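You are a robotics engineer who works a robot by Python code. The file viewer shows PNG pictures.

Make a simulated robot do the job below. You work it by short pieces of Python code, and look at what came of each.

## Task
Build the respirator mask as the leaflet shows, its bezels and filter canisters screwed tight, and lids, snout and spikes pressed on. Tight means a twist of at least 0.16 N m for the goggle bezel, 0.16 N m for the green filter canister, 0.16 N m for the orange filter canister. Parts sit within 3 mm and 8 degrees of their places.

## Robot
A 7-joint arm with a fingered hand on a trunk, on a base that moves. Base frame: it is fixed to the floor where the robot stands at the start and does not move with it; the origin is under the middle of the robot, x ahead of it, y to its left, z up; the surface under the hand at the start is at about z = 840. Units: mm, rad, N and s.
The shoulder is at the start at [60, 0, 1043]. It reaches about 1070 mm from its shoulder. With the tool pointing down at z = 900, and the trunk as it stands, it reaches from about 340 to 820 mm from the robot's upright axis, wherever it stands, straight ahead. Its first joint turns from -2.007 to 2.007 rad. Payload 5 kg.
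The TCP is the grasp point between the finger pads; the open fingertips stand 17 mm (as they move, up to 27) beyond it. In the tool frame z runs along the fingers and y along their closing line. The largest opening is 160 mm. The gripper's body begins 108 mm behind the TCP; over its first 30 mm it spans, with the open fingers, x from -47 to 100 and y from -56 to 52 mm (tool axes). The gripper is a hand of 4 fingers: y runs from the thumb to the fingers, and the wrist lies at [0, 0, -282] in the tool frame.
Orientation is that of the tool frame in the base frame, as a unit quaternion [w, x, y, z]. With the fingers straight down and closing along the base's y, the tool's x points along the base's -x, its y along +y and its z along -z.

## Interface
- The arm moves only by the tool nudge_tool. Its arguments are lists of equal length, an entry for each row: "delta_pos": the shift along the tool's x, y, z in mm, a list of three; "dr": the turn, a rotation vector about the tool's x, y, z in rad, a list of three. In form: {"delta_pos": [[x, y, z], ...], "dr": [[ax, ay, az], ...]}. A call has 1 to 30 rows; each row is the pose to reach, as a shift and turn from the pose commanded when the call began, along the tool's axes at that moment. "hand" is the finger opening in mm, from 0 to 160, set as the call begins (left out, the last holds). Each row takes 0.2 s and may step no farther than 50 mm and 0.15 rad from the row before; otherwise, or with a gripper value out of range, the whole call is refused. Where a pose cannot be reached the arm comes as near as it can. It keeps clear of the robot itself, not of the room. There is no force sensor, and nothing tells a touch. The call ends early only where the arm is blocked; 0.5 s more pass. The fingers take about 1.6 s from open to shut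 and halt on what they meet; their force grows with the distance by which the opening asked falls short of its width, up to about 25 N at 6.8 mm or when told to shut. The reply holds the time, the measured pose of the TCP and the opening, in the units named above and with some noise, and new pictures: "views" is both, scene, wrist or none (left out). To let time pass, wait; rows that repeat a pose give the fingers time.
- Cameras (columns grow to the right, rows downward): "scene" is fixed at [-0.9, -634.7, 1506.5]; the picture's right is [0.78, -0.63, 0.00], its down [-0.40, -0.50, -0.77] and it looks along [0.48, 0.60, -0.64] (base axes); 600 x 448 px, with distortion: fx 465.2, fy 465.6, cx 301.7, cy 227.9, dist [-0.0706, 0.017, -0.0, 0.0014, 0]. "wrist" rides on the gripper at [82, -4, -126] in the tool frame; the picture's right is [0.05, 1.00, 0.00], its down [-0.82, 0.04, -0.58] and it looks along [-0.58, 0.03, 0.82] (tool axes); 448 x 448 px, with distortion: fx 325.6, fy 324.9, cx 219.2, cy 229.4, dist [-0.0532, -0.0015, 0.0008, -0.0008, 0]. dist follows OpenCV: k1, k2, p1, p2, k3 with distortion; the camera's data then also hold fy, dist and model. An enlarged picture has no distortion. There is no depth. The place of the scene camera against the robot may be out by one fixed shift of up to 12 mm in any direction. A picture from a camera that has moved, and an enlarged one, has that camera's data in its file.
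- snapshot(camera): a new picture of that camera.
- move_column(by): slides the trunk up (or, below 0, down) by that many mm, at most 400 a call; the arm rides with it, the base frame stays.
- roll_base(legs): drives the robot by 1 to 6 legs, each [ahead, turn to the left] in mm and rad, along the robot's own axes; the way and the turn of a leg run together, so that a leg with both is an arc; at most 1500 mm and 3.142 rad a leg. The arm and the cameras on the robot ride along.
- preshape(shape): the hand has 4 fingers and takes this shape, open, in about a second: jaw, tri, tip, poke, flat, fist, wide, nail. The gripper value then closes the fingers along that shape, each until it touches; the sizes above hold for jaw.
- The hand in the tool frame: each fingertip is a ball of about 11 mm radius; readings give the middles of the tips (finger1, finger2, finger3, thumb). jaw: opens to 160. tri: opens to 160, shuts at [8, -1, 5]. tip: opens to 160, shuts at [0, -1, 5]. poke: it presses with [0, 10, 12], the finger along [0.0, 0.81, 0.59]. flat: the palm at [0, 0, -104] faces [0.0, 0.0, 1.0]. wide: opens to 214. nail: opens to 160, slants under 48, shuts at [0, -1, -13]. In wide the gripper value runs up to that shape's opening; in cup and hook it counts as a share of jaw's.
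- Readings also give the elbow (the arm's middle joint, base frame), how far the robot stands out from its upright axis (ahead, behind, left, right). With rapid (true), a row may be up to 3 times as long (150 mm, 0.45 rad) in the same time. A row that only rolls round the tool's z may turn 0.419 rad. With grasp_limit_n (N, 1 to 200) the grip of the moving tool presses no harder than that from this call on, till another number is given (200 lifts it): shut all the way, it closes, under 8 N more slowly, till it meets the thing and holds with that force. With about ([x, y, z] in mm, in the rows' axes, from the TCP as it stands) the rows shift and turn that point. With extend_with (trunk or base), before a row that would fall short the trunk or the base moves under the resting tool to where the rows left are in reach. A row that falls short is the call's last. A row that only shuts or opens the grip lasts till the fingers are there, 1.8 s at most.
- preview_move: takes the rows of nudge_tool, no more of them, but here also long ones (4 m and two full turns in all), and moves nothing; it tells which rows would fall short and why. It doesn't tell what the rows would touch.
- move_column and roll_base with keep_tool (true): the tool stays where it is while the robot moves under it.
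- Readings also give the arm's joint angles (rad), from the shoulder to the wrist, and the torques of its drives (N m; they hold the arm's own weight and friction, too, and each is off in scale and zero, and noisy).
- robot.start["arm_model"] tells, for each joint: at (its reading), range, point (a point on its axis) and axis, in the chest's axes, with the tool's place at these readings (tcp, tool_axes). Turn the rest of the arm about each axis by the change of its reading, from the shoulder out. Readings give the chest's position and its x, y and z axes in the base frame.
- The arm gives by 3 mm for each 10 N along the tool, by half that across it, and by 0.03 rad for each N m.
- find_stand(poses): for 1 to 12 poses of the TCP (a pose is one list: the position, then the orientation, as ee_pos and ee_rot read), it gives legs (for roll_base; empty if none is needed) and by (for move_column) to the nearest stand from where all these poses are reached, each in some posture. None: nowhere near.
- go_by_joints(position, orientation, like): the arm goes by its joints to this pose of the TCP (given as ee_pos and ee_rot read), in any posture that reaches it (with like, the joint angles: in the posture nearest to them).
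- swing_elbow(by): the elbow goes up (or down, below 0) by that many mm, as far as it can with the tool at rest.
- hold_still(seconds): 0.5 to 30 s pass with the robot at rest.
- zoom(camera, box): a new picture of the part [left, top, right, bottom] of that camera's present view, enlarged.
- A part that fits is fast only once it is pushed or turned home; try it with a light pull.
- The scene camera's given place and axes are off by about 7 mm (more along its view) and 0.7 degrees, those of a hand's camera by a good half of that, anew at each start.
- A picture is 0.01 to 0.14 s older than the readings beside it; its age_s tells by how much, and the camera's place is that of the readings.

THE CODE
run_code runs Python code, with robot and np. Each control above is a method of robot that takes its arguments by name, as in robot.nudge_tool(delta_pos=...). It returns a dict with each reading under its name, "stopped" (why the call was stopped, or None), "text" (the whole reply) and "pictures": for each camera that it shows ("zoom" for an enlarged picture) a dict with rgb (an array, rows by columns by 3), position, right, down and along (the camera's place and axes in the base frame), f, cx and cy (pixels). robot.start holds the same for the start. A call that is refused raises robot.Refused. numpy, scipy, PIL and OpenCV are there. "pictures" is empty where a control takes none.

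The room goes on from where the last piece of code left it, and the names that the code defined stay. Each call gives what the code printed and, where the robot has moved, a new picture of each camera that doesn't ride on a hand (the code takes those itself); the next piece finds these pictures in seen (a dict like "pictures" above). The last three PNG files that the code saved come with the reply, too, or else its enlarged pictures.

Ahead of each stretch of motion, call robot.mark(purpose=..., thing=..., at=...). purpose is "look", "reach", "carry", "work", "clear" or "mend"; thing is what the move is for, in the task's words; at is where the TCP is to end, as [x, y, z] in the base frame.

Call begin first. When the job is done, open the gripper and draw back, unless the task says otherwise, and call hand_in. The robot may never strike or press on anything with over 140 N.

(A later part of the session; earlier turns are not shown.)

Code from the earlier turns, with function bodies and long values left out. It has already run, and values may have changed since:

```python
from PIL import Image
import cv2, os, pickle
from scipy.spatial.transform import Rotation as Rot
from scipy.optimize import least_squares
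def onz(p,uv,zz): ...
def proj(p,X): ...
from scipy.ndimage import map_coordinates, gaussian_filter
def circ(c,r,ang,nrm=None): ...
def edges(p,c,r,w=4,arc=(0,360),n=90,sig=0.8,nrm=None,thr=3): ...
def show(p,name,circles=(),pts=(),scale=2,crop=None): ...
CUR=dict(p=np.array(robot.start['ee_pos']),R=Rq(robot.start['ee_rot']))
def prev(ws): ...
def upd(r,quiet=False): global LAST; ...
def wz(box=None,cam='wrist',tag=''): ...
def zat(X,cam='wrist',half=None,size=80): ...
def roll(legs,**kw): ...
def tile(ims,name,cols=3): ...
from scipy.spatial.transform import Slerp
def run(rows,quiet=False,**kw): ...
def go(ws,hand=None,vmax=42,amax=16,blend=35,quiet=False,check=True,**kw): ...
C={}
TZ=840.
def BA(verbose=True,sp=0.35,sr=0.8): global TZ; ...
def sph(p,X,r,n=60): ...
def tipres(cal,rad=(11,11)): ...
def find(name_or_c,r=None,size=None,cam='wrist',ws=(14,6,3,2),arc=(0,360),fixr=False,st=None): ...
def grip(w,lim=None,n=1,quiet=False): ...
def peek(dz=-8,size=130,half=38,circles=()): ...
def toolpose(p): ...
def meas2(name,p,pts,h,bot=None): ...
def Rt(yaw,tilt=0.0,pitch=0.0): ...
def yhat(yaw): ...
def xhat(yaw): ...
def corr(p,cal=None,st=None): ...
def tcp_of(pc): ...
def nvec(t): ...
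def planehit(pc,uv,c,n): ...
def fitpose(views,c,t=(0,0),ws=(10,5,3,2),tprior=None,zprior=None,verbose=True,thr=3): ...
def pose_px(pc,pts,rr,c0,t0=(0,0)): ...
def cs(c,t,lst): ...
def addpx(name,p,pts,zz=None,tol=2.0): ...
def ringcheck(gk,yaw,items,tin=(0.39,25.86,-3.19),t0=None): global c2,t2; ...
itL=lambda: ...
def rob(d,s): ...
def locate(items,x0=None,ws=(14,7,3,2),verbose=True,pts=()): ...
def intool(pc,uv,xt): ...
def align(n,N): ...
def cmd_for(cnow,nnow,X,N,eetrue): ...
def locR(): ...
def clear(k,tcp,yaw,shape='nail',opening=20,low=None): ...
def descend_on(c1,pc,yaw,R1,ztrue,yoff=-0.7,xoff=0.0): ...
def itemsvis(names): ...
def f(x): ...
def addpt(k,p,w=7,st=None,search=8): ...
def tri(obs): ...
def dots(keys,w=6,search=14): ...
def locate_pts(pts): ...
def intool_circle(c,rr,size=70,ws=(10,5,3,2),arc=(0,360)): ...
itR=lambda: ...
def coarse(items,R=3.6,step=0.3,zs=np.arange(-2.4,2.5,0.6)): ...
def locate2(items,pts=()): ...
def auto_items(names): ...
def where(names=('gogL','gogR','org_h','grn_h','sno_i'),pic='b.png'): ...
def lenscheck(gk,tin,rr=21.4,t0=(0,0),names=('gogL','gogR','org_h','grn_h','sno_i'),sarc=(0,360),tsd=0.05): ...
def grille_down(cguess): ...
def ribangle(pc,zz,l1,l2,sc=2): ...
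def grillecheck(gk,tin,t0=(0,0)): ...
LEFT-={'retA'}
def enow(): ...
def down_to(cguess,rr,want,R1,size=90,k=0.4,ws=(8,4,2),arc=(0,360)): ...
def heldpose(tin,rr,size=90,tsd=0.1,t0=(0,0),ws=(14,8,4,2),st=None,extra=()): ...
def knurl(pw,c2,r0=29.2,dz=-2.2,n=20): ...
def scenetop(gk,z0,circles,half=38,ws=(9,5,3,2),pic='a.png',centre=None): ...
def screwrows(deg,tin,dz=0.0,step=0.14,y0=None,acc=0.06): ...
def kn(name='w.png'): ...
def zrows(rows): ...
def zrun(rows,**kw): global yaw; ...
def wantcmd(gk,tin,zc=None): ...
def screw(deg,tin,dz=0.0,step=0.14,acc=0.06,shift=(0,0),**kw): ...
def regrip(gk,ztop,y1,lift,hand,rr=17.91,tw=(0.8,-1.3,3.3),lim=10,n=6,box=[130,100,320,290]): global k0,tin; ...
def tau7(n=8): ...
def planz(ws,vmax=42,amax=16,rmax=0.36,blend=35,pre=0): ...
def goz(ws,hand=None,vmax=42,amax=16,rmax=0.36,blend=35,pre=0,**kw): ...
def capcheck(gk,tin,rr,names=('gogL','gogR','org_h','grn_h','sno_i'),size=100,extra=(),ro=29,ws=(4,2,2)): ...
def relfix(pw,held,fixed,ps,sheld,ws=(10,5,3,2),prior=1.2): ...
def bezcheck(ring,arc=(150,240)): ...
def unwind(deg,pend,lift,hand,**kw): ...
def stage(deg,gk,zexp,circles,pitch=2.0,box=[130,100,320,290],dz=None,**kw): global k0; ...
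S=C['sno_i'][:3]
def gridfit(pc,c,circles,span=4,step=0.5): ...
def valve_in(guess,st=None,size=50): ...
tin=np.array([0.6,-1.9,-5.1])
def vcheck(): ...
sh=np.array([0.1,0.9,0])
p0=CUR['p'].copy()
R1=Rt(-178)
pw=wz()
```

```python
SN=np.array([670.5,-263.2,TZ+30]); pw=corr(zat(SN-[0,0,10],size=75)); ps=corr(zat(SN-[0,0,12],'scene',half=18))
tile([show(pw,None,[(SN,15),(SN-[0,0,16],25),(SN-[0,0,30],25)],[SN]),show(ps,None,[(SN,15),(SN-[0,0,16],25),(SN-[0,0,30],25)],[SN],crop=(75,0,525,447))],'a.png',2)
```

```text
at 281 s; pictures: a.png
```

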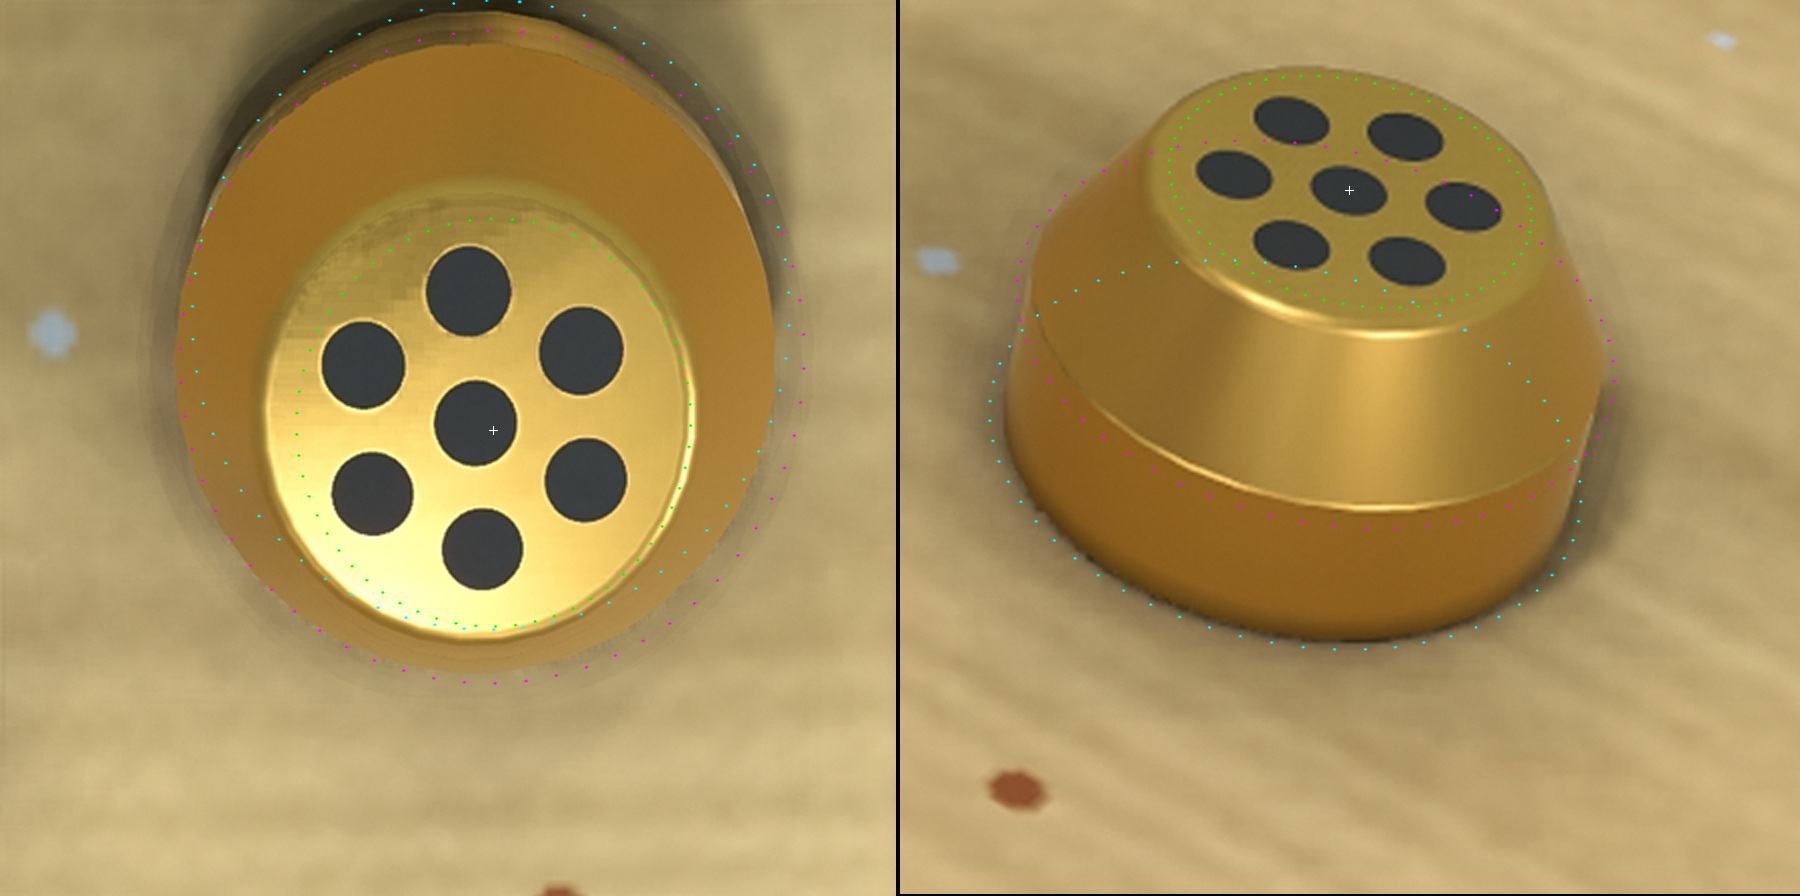

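```python
def blobs(pc,c,rmax,rdot,thr=None,nrm=None):
    """centres (px) of whole dark dots within rmax of c"""
    im=gaussian_filter(pc['rgb'].astype(float).max(2),0.8)
    mask=np.zeros(im.shape,np.uint8); cv2.fillPoly(mask,[np.round(proj(pc,circ(c,rmax,np.linspace(0,6.28,40),nrm))).astype(np.int32)],1)
    v=im[mask>0]; t=thr or 0.5*(np.percentile(v,6)+np.percentile(v,55))
    n,lab,stats,cen=cv2.connectedComponentsWithStats(((im<t)&(mask>0)).astype(np.uint8))
    q=proj(pc,circ(c,rdot,np.linspace(0,2*np.pi,33)[:-1],nrm)); A=0.5*abs(np.sum(q[:,0]*np.roll(q[:,1],1)-q[:,1]*np.roll(q[:,0],1)))
    return np.array([cen[i] for i in range(1,n) if 0.7*A<stats[i,4]<1.3*A]),np.array([stats[i,4]/A for i in range(1,n) if 0.7*A<stats[i,4]<1.3*A])
def dotfit(views,c,pat,t=(0,0),tsd=0.05,zprior=None,nang=60,span=2*np.pi,verbose=True):
    """views: [(pc,uv)], pat: (n,2) dots in the part's frame"""
    def pts(x):
        Rr=align(np.array([0,0,1.]),nvec(x[3:5]))*Rot.from_euler('z',x[5]); return x[:3]+Rr.apply(np.c_[pat,np.zeros(len(pat))])
    def res(x):
        P=pts(x); o=[]
        for pc,uv in views:
            if not len(uv): continue
            q=proj(pc,P); D=uv[:,None]-q[None]; j=np.argmin((D**2).sum(2),1); o.append((uv-q[j]).ravel()*np.linalg.norm(pc['position']-x[:3])/pc['f'])
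        return np.concatenate(o)
    def f(x):
        o=[res(x),(x[3:5]-np.array(t))/tsd*0.03]
        if zprior is not None: o.append([(x[2]-zprior[0])/zprior[1]*0.03])
        return np.concatenate(o)
    best=None
    x0s=sorted([np.r_[c,t,a] for a in np.linspace(0,span,nang,endpoint=False)],key=lambda x:(res(x)**2).sum())[:6]
    for x0 in x0s:
        s=least_squares(f,x0,loss='soft_l1',f_scale=0.2,x_scale=[1,1,1,.03,.03,.1])
        if best is None or s.cost<best.cost: best=s
    x=best.x
    if verbose: print('dots',[len(u) for _,u in views],'centre',x[:3],'tilt deg',np.degrees(x[3:5]),'rms %.3f'%np.sqrt((res(x)**2).mean()))
    return x[:3],x[3:5],x[5]
uv,a=blobs(ps,SN,15.5,3.2); P=onz(ps,uv,SN[2]); print(a,P.mean(0),np.linalg.norm(P-P.mean(0),axis=1))
uw,a=blobs(pw,SN+[0.5,1.3,0],15.5,3.2); Pw=onz(pw,uw,SN[2]); print(a,Pw.mean(0),np.linalg.norm(Pw-Pw.mean(0),axis=1))
```

```text
[0.98 0.99 1.   1.   1.   1.01 1.01] [ 670.39 -263.19  870.21] [9.51 9.51 9.51 0.   9.49 9.51 9.51]
[1.06 1.01 0.99 0.96 0.93 0.92 0.89] [ 670.88 -261.81  870.21] [9.5  9.49 9.48 0.01 9.5  9.5  9.5 ]
at 281 s; pictures: none, as the robot has not moved
```

```python
HEX=np.r_[[[0,0]],9.5*np.c_[np.cos(np.arange(6)*np.pi/3),np.sin(np.arange(6)*np.pi/3)]]
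SN=np.array([670.4,-263.2,TZ+30]); want=np.array([0.5,-1.8,-11.9]); tp=SN-R1.apply(want)-np.array([0.5,-0.5,0.3])
r=go([(tp+[0,0,90],R1),(tp+[0,0,30],R1)],hand=70,blend=30,vmax=30,amax=10)
def dots_in(guess,pat,rmax,rdot,size=60,st=None,tsd=0.05,span=np.pi/3,thr=None,cw=None):
    ee,eR=tcp_of(corr(wz(),st=st)); ee=ee+(0 if st is None else st[3:]); c=ee+eR.apply(guess) if cw is None else cw
    pw=corr(zat(c,size=size),st=st); ee,eR=tcp_of(pw); ee=ee+(0 if st is None else st[3:])
    uv,a=blobs(pw,c,rmax,rdot,thr); c2,t2,an=dotfit([(pw,uv)],c,pat,tsd=tsd,span=span)
    t=eR.inv().apply(c2-ee); print('in tool',t); return t,pw,c2,t2
t_,pw,c2,t2=dots_in(None,HEX,16,3.2,cw=SN,tsd=0.005); show(pw,'a.png',cs(c2,t2,[(9.5,0),(24,-15)]))
```

```text
t 283.1 stop None pos [669.8, -263.9, 887.0] err [ 0.34  0.62 -1.01] rot(mrad) [ 5.89  6.1  -6.91] grip 77.8
   tips [[29.8, 46.1, 6.0], [0.1, 46.5, 7.6], [-29.6, 45.7, 7.5], [0.0, -54.2, 3.6]] 
   q [0.11, 1.012, -0.623, 0.906, 0.047, 1.625, 0.456] tau [0.63, -30.87, -7.39, -10.6, 0.03, -0.01, -0.11]
dots [7] centre [ 670.84 -262.05  870.96] tilt deg [0.03 0.07] rms 0.004
in tool [ 2.11 -0.94 16.98]
at 283 s; pictures: scene, a.png
```

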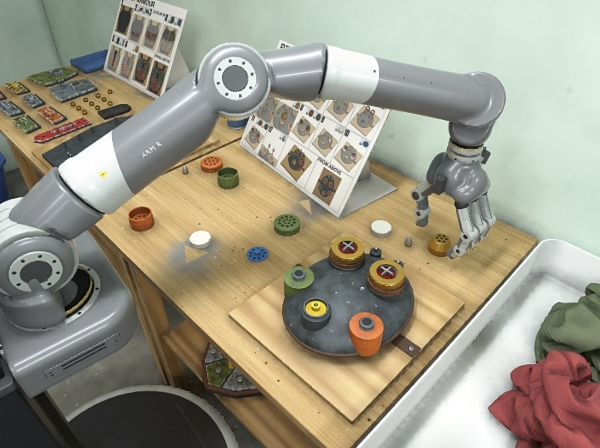

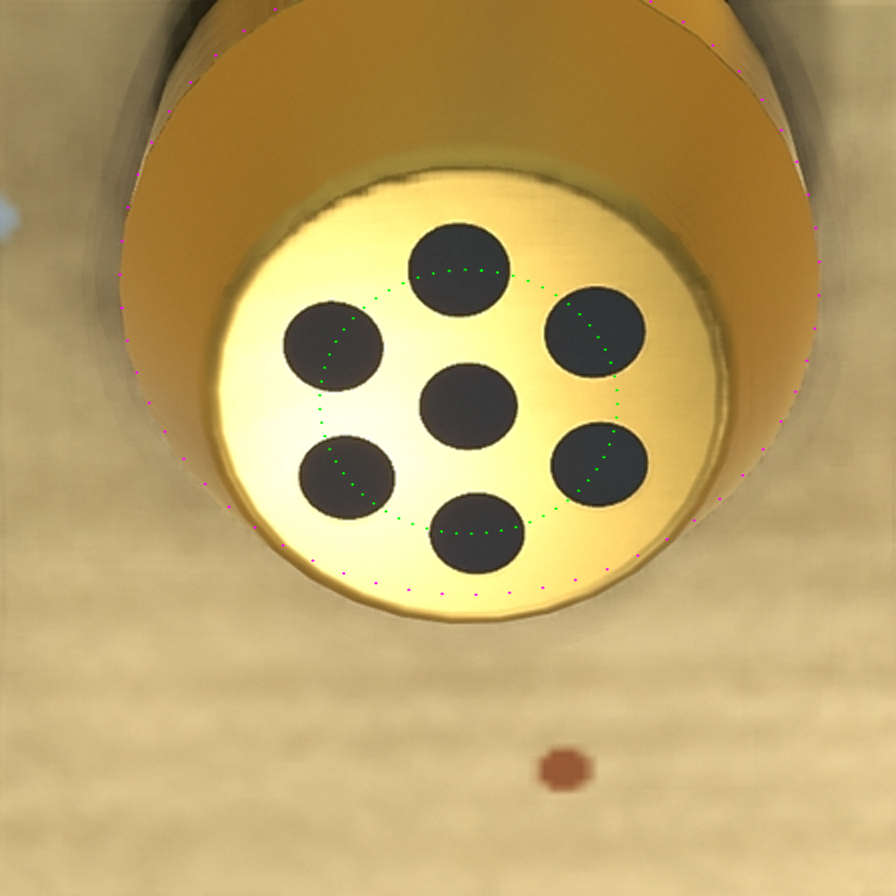

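```python
d=R1.apply(t_-want); print(d); p0=CUR['p'].copy()
r=go([(p0+[d[0],d[1],0.45*d[2]],R1),(p0+d,R1)],vmax=9,amax=5,blend=4)
t_,pw,c2,t2=dots_in(None,HEX,16,3.2,cw=SN,tsd=0.005)
if abs(t_[2]-want[2])<1.3 and np.linalg.norm((t_-want)[:2])<2.5:
    r=grip(0,10,n=9)
    t_,pw,c2,t2=dots_in(None,HEX,16,3.2,cw=SN)
peek(0,140)
```

```text
[  1.64  -0.81 -28.88]
t 284.8 stop None pos [673.1, -265.9, 860.2] err [ 1.99 -0.58  1.06] rot(mrad) [-0.07  4.   -6.91] grip 69.9
   tips [[29.8, 46.1, 6.0], [0.0, 45.0, 7.3], [-29.5, 44.7, 6.0], [-0.3, -48.7, 4.0]] 
   q [0.112, 1.047, -0.611, 0.918, 0.079, 1.566, 0.478] tau [-0.58, -29.77, -6.61, -9.12, 0.11, 0.09, -0.14]
dots [7] centre [ 671.41 -261.61  869.26] tilt deg [0.04 0.02] rms 0.006
in tool [ -1.04  -2.24 -12.28]
t 287.9 stop None pos [672.7, -266.0, 860.3] err [ 1.59 -0.68  1.16] rot(mrad) [ 1.89  6.03 -6.91] grip 28.8
   tips [[30.3, 8.8, 4.3], [0.4, 32.7, 6.4], [-30.4, 10.5, 6.8], [-0.4, -35.1, 3.3]] 
   q [0.113, 1.049, -0.611, 0.913, 0.075, 1.571, 0.475] tau [-0.46, -29.14, -6.01, -9.26, 0.47, 0.3, -0.12]
dots [7] centre [ 671.31 -262.55  870.98] tilt deg [ 1.71 -0.57] rms 0.007
in tool [ -0.28  -0.81 -12.91]
at 288 s; pictures: scene, a.png
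```

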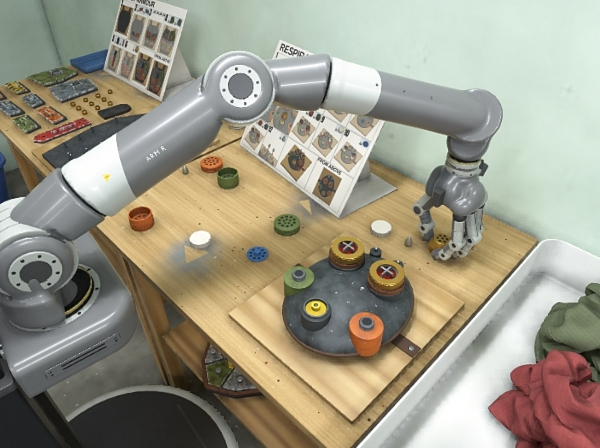

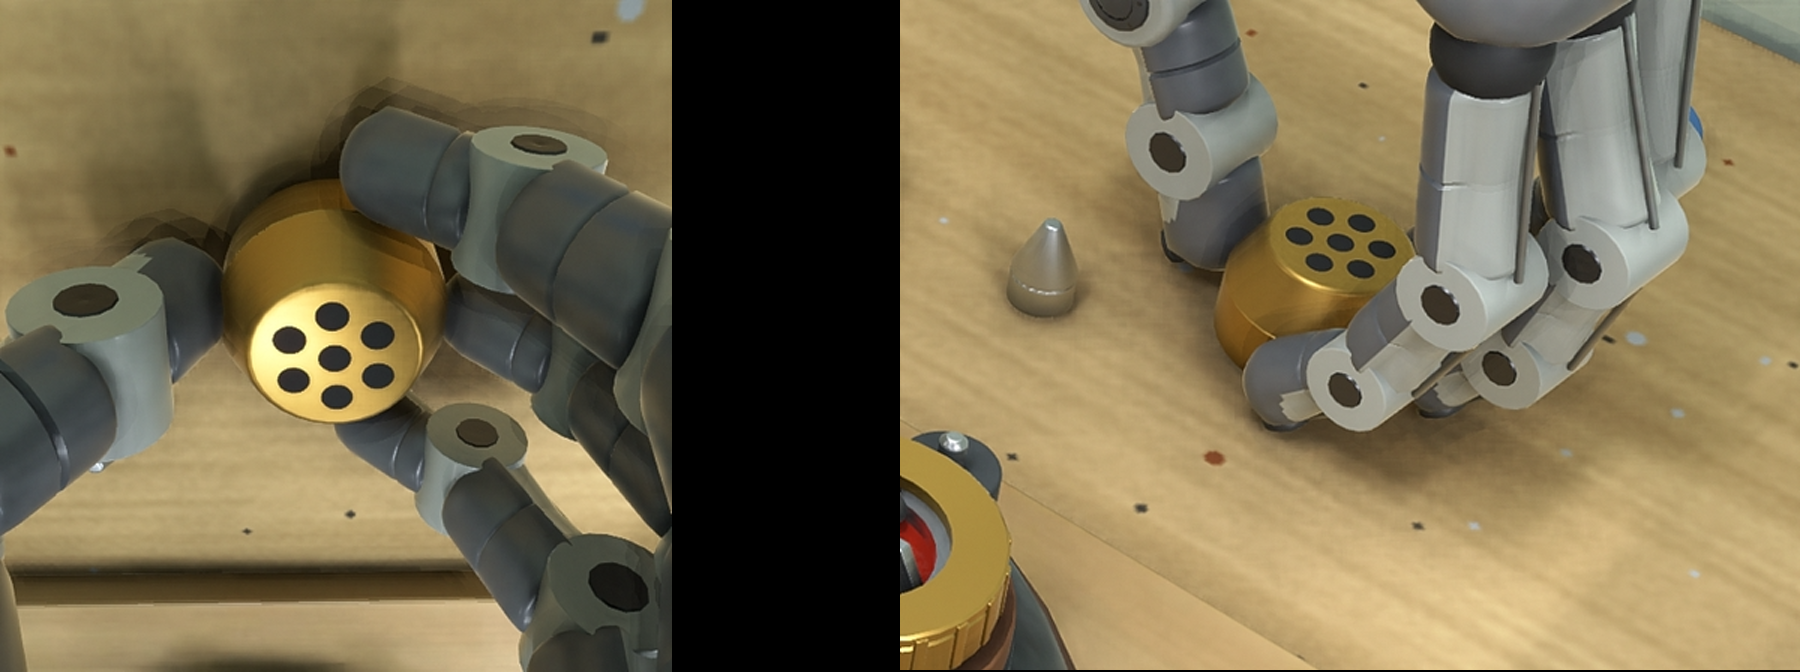

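```python
robot.mark(purpose='carry',thing='snout',at=[321,-275,945])
p0=CUR['p'].copy(); r=run([(p0+[0,0,d],R1) for d in (3,9,19,30)])
tin,pw,c2,t2=dots_in(t_,HEX,16,3.2); ee,eR=tcp_of(pw); nin=eR.inv().apply(nvec(t2)); print(nin)
```

```text
t 289.3 stop None pos [672.2, -264.5, 889.1] err [ 1.09  0.82 -0.04] rot(mrad) [ 5.93  4.1  -8.91] grip 28.5
   tips [[29.6, 8.7, 4.9], [0.4, 32.7, 6.4], [-29.8, 10.2, 7.8], [0.1, -33.8, 4.4]] 
   q [0.117, 1.019, -0.618, 0.888, 0.04, 1.635, 0.459] tau [0.06, -30.54, -6.0, -10.96, -0.01, 0.21, -0.19]
dots [7] centre [ 671.08 -262.69  901.86] tilt deg [ 2.13 -0.93] rms 0.008
in tool [ -0.33  -0.52 -12.93]
[-0.02  0.03 -1.  ]
at 289 s; pictures: scene, 1112_zoom.png
```

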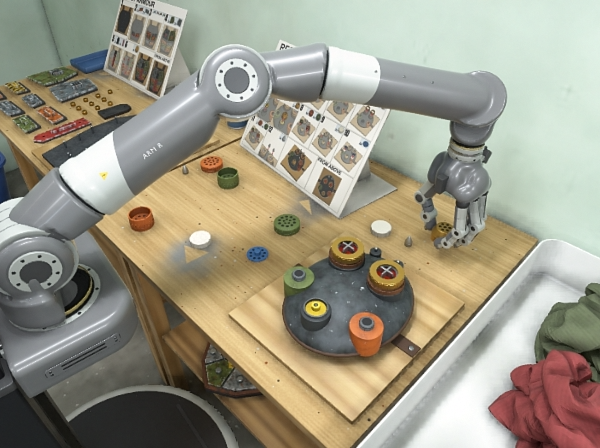

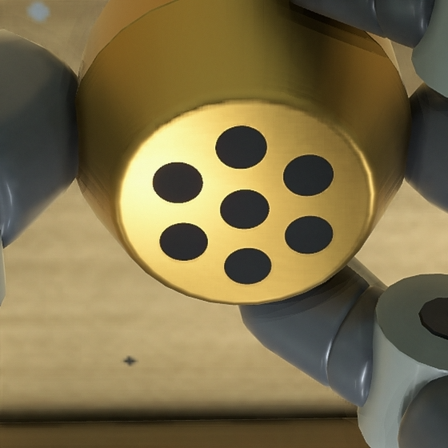

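```python
LEFT.discard('snout')
def levelled(y,nin): R=Rt(y); return align(R.apply(nin),[0,0,1.])*R
R1=levelled(-140,nin); hov=S+[0,0,34.5]-R1.apply(tin)-np.array([0.6,0.0,0.0]); print(hov)
r=go([(np.array([630,-266,992.]),Rt(-172)),(hov+[35,0,42],R1),(hov+[0,0,18],R1),(hov,R1)],vmax=38,amax=11,blend=45)
pw=wz(); Image.fromarray(pw['rgb']).resize((896,896),Image.LANCZOS).save('w.png')
def snoutcheck(ztop):
    global tin
    tin,pw,c2,t2=dots_in(tin,HEX,16,3.2)
    ps=corr(zat(S+[0,0,ztop-15],'scene',half=28)); uv,a=blobs(ps,c2,17,3.2)
    c3,t3,_=dotfit([(ps,uv)],c2,HEX,t=t2,tsd=0.005,zprior=(c2[2],0.3),span=np.pi/3); print('wrist',c2-S,'scene',c3-S)
    pw=corr(zat(c2-[0,0,18],size=90))
    tile([show(pw,None,cs(c2,t2,[(9.5,0),(24,-30)])+[(S,20),(S-[0,0,6.1],24.7)]),show(ps,None,cs(c3,t2,[(9.5,0),(24,-30)])+[(S,20),(S-[0,0,6.1],24.7)],crop=(75,0,525,447))],'a.png',2)
    return c2,c3,t2,pw,ps
c2,c3,t2,pw,ps=snoutcheck(34.5)
```

```text
[ 320.79 -276.25  947.71]
t 292.7 stop None pos [322.6, -273.4, 949.3] err [1.81 2.85 1.59] rot(mrad) [  6.97   2.62 -10.37] grip 27.8
   tips [[29.7, 8.4, 6.2], [-0.6, 31.0, 5.3], [-29.8, 10.2, 7.8], [0.1, -33.8, 4.4]] 
   q [0.014, 0.126, -0.705, 2.091, -0.227, 1.096, -0.169] tau [-0.72, -12.17, -1.39, -10.69, -0.04, 0.19, -0.16]
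dots [7] centre [ 322.28 -271.59  959.65] tilt deg [-0.06  0.96] rms 0.006
in tool [ -0.12  -0.42 -12.89]
dots [8] centre [ 321.45 -272.5   960.07] tilt deg [-0.07  0.28] rms 1.412
wrist [ 1.54  3.95 33.53] scene [ 0.71  3.04 33.95]
at 293 s; pictures: scene, w.png, a.png
```

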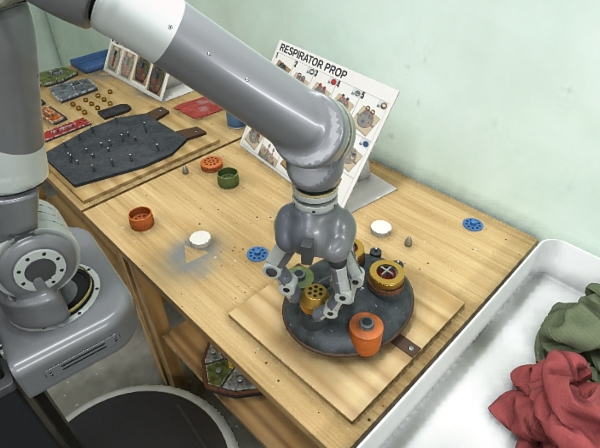

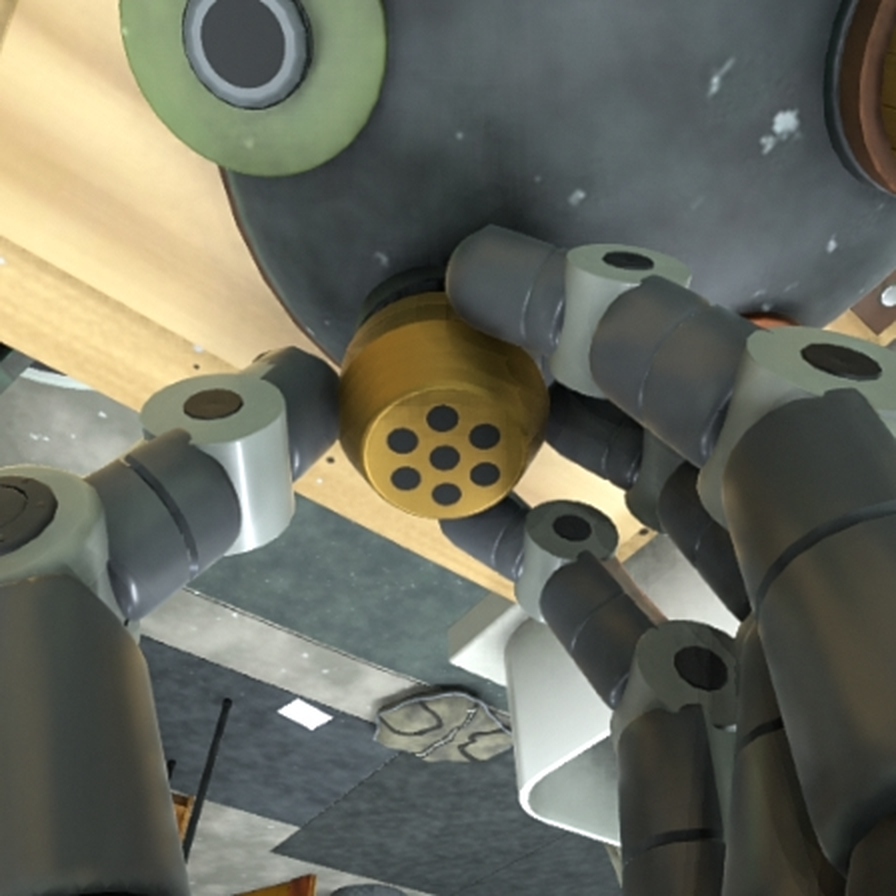

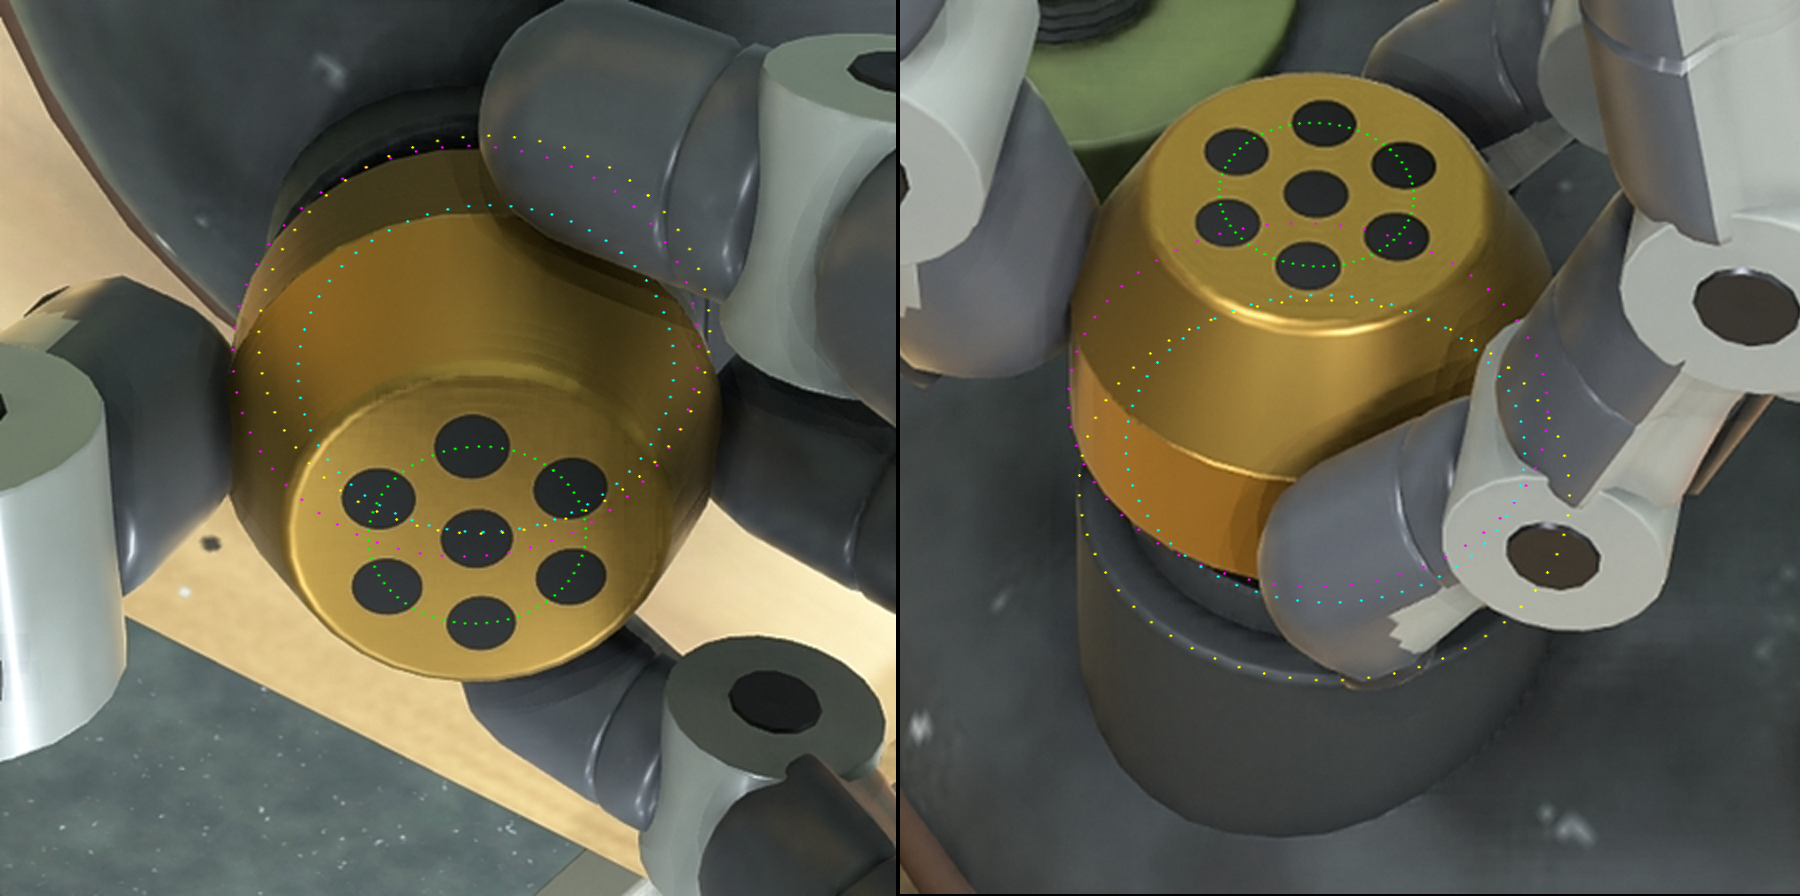

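```python
def fix2(c2,marks,ps,c3,ws=(14,7,3,2),prior=1.2):
    """c2: a point of the held part by the hand camera; c3: the same point somewhere on its ray in the scene camera; marks: [(key,arc)]"""
    V=[(corr(zat(C[k][:3],size=2*C[k][3]+25)),C[k][:3],C[k][3],arc) for k,arc in marks]; d=np.zeros(3)
    u=None if ps is None else (c3-ps['position'])/np.linalg.norm(c3-ps['position'])
    if V:
        p,c,rr,arc=V[0]; g=gridfit(p,c,[(rr,0)],span=2.5,step=0.25); d=c-g
    for w in ws[1:]:
        E=[(p,c,rr,edges(p,c-d,rr,w,arc,max(12,int((arc[1]-arc[0])/4)))) for p,c,rr,arc in V]
        def f(d,raw=False):
            o=[np.linalg.norm(onz(p,e,(c-d)[2])[:,:2]-(c-d)[:2],axis=1)-rr for p,c,rr,e in E if len(e)]
            if raw: return o
            o=[rob(x,0.15)*0.25 for x in o]
            if u is not None: o.append(np.cross(u,c2+d-c3)*1.0)
            return np.concatenate(o+[d/prior*0.1])
        d=least_squares(f,d).x
    print('hand shift',d,'inliers',[(int((np.abs(o)<0.25).sum()),len(o)) for o in f(d,True)],'scene miss',None if u is None else round(float(np.linalg.norm(np.cross(u,c2+d-c3))),2))
    return d
def scenedots(c2,t2,pat,rmax,rdot,half=28,span=np.pi/3,look=None):
    ps=corr(zat(c2 if look is None else look,'scene',half=half)); uv,a=blobs(ps,c2,rmax,rdot)
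    c3,t3,an=dotfit([(ps,uv)],c2,pat,t=t2,tsd=0.005,zprior=(c2[2],0.05),span=span,verbose=False)
    Rr=align(np.array([0,0,1.]),nvec(t3))*Rot.from_euler('z',an); q=proj(ps,c3+Rr.apply(np.c_[pat,np.zeros(len(pat))]))
    ok=np.sqrt(((uv[:,None]-q[None])**2).sum(2)).min(1)<5
    c3,t3,an=dotfit([(ps,uv[ok])],c3,pat,t=t2,tsd=0.005,zprior=(c2[2],0.05),span=span); return ps,c3
ps,c3=scenedots(c2,t2,HEX,16,3.2)
d=fix2(c2,[('grn_h',(0,360))],ps,c3); top=c2+d; bot=top-30*nvec(t2); print('top',top-S,'bottom',bot-S)
```

```text
dots [7] centre [ 321.66 -272.24  959.65] tilt deg [-0.12  0.81] rms 0.011
hand shift [-1.11 -1.    0.57] inliers [(76, 76)] scene miss 0.14
top [ 0.43  2.94 34.1 ] bottom [-0.07  2.91  4.1 ]
at 293 s; pictures: 1126_zoom.png, 1128_zoom.png
```

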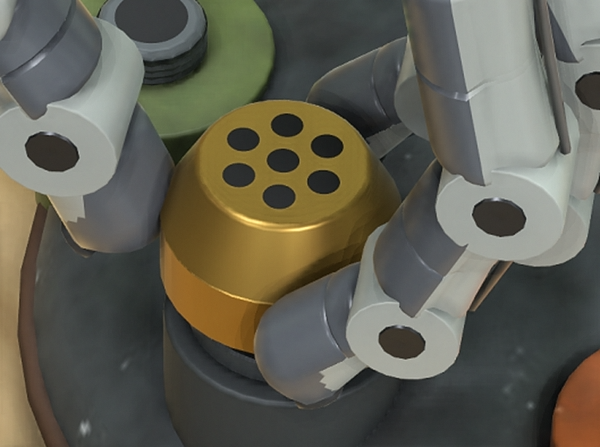

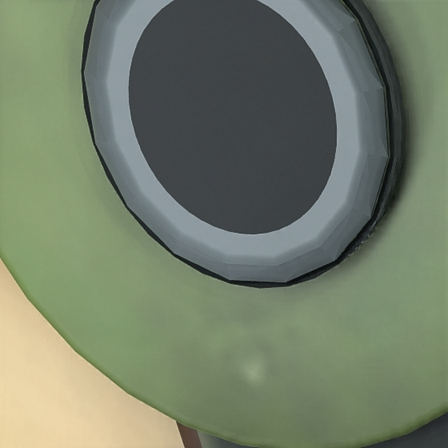

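```python
ee,eR=tcp_of(pw); ee=ee+d
pN,RN=cmd_for(bot,nvec(t2),S+[0,0.7,4.1],[0,0,1],ee); print(pN-CUR['p'])
p0=CUR['p'].copy(); R1=RN
r=run([(p0+0.7*(pN-p0)+[0,0,-0.6],R1)]+[(pN+[0,0,-z_],R1) for z_ in (2.0,4.0,6.0,7.0)])
def snoutpose(zlook=28):
    global tin
    tin,pw,c2,t2=dots_in(tin,HEX,16,3.2); ps,c3=scenedots(c2,t2,HEX,16,3.2,look=S+[0,0,12])
    d=fix2(c2,[('grn_h',(0,360))],ps,c3); top=c2+d; bot=top-30*nvec(t2); print('top',top-S,'bottom',bot-S)
    pw=corr(zat(c2-[0,0,18],size=90))
    tile([show(pw,None,cs(c2,t2,[(9.5,0),(24,-30)])),show(ps,None,cs(top,t2,[(9.5,0),(24,-30)]),crop=(75,0,525,447))],'a.png',2)
    return top,bot,t2,tcp_of(pw)[0]+d
top,bot,t2,ee=snoutpose()
```

```text
[-0.22 -2.23  0.01]
t 294.0 stop None pos [320.3, -276.3, 944.2] err [-0.27  2.18  3.48] rot(mrad) [ 3.34  3.52 -8.14] grip 27.8
   tips [[29.7, 8.4, 6.2], [-0.6, 31.0, 5.3], [-29.8, 10.2, 7.8], [0.1, -33.8, 4.4]] 
   q [0.024, 0.127, -0.707, 2.105, -0.199, 1.059, -0.18] tau [0.3, -10.61, -2.14, -9.2, 0.08, 0.0, -0.24]
dots [7] centre [ 322.59 -274.39  956.37] tilt deg [0.88 0.36] rms 0.011
in tool [ -0.13   0.08 -13.37]
dots [7] centre [ 320.96 -276.79  956.37] tilt deg [0.6  0.41] rms 0.012
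hand shift [-1.38 -1.81 -0.67] inliers [(66, 66)] scene miss 0.2
top [ 0.47 -0.66 29.58] bottom [ 0.28 -0.2  -0.41]
at 294 s; pictures: scene, a.png
```

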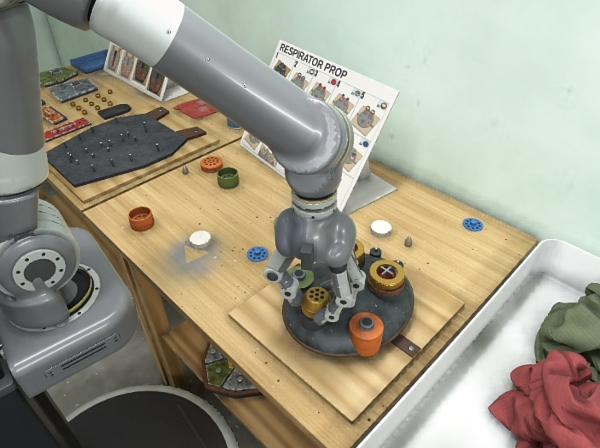

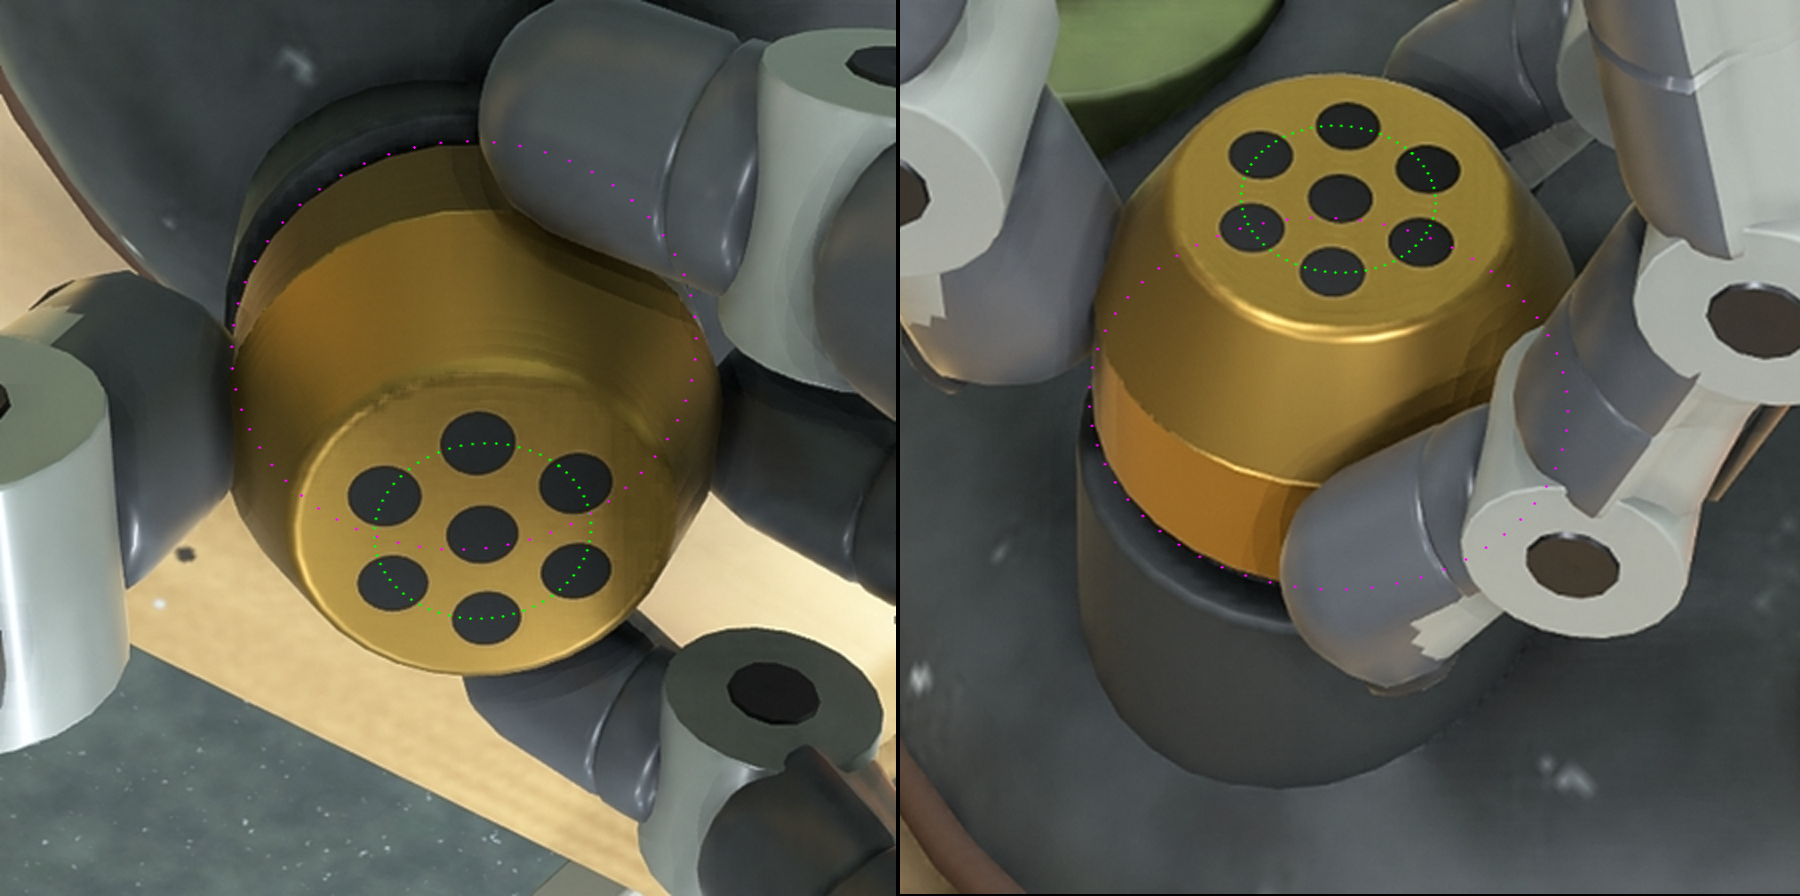

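```python
robot.mark(purpose='work',thing='snout',at=[321,-276,937])
p0=CUR['p'].copy()
r=run([(p0+[-0.2,0.2,-z_],R1) for z_ in (0.3,1.5,3.5,5.5,6.5)],hand=0,grasp_limit_n=22)
top,bot,t2,ee=snoutpose(); print(ee-CUR['p'])
```

```text
t 295.1 stop None pos [321.8, -276.5, 941.0] err [1.43 1.78 6.78] rot(mrad) [  5.28   4.12 -12.58] grip 28.0
   tips [[30.1, 6.1, 4.9], [-0.4, 32.8, 6.7], [-29.8, 10.2, 7.8], [-0.1, -32.2, 4.1]] 
   q [0.028, 0.134, -0.707, 2.105, -0.192, 1.058, -0.185] tau [-0.31, -7.64, -1.0, -6.22, 0.53, -0.15, -0.25]
dots [6] centre [ 320.8  -276.94  955.5 ] tilt deg [3.7  0.18] rms 0.012
in tool [ -0.67   2.04 -14.6 ]
dots [7] centre [ 320.93 -278.29  955.5 ] tilt deg [3.52 0.28] rms 0.008
hand shift [ 0.45 -0.62 -0.67] inliers [(65, 65)] scene miss 0.27
top [ 0.5  -2.02 28.71] bottom [ 0.41 -0.08 -1.23]
[0.33 2.24 5.94]
at 295 s; pictures: scene, a.png
```

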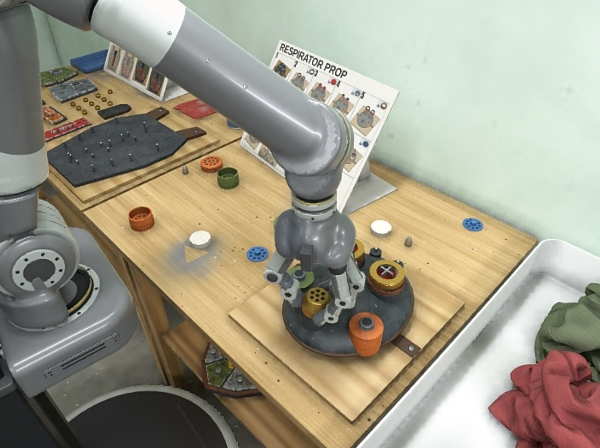

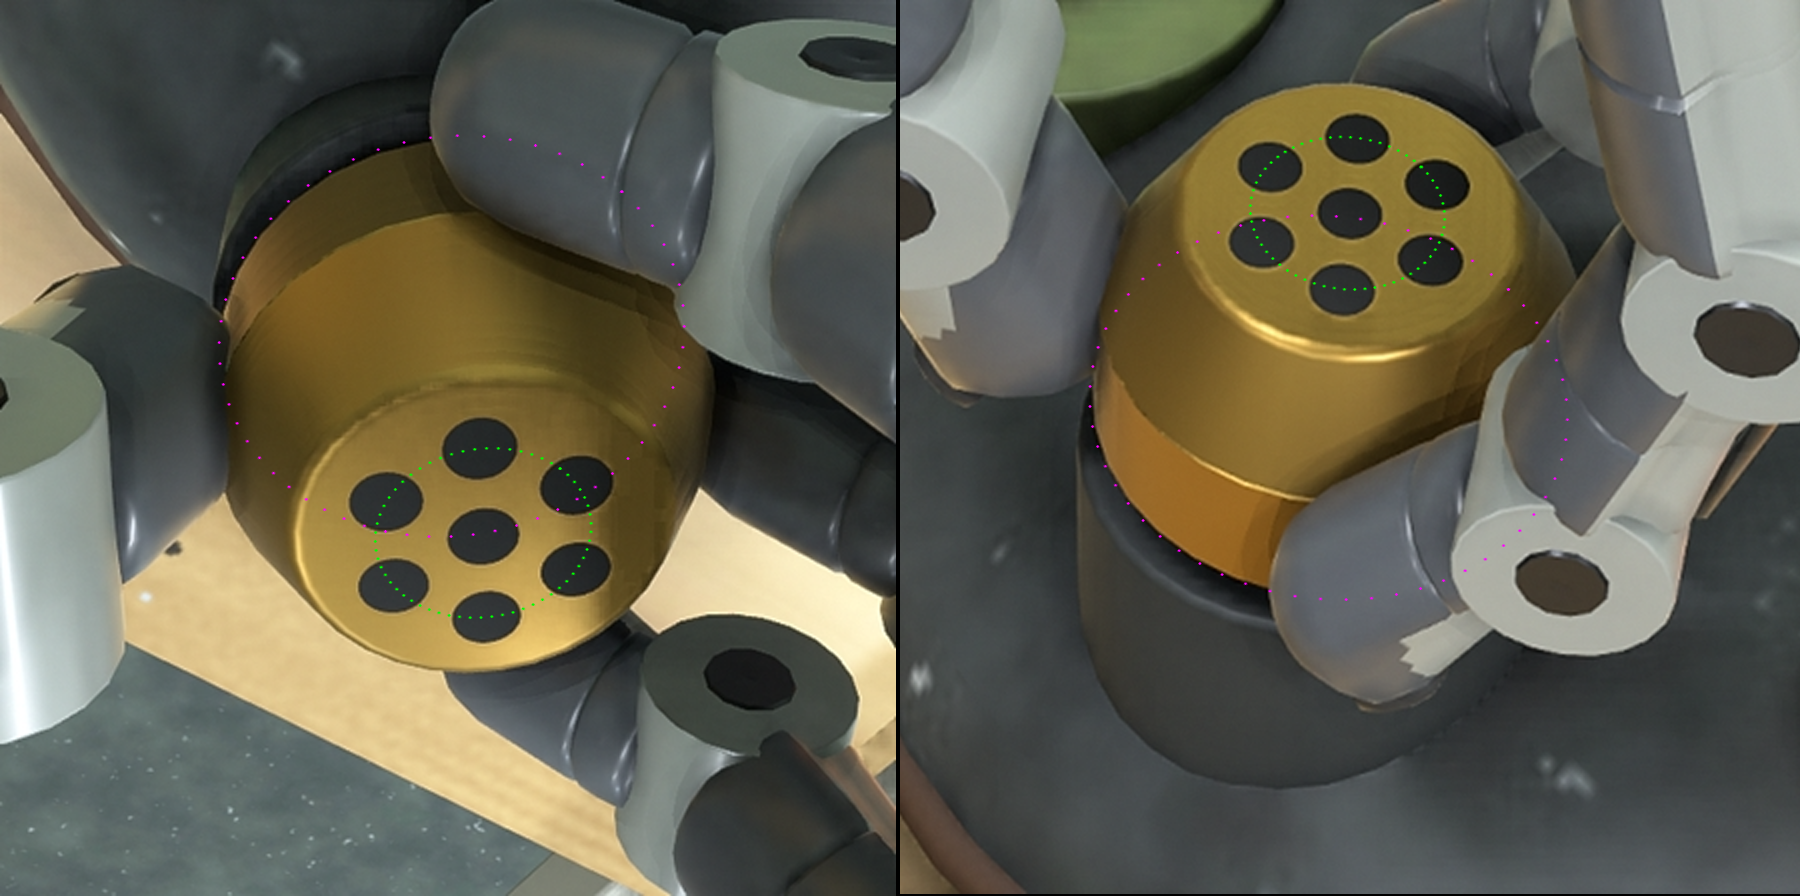

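```python
p0=CUR['p'].copy(); R0_=CUR['R']
pN,RN=cmd_for(bot,nvec(t2),bot+[-0.3,1.2,0],nvec(t2*0.15),ee); print(pN-p0)
sl=Slerp([0,1],Rot.concatenate([R0_,RN]))
r=run([(p0+0.2*(pN-p0)+[0,0,3.5],sl(0.2)),(p0+0.7*(pN-p0)+[0,0,5.0],sl(0.7)),(pN+[0,0,5.0],RN),(pN+[0,0,3.5],RN),(pN+[0,0,2.0],RN)]); R1=RN
top,bot,t2,ee=snoutpose(); print(ee-CUR['p'])
```

```text
[-0.34  2.04 -0.  ]
t 296.4 stop None pos [321.0, -275.0, 938.7] err [0.97 1.24 2.48] rot(mrad) [ 0.57  6.43 -5.69] grip 28.0
   tips [[30.1, 6.1, 4.9], [-0.4, 32.8, 6.7], [-29.7, 9.6, 7.4], [0.5, -32.7, 3.1]] 
   q [-0.014, 0.103, -0.703, 2.149, -0.253, 0.983, -0.075] tau [-0.47, -11.14, -0.74, -11.38, 0.62, 0.03, -0.26]
dots [7] centre [ 321.22 -273.25  951.22] tilt deg [-1.43 -0.68] rms 0.012
in tool [ -0.5    0.99 -14.24]
dots [7] centre [ 320.63 -274.69  951.22] tilt deg [-1.68 -0.65] rms 0.009
hand shift [-0.32 -1.03 -0.42] inliers [(67, 67)] scene miss 0.1
top [ 0.16  1.25 24.69] bottom [ 0.52  0.51 -5.3 ]
[0.89 1.69 0.31]
at 296 s; pictures: scene, a.png
```

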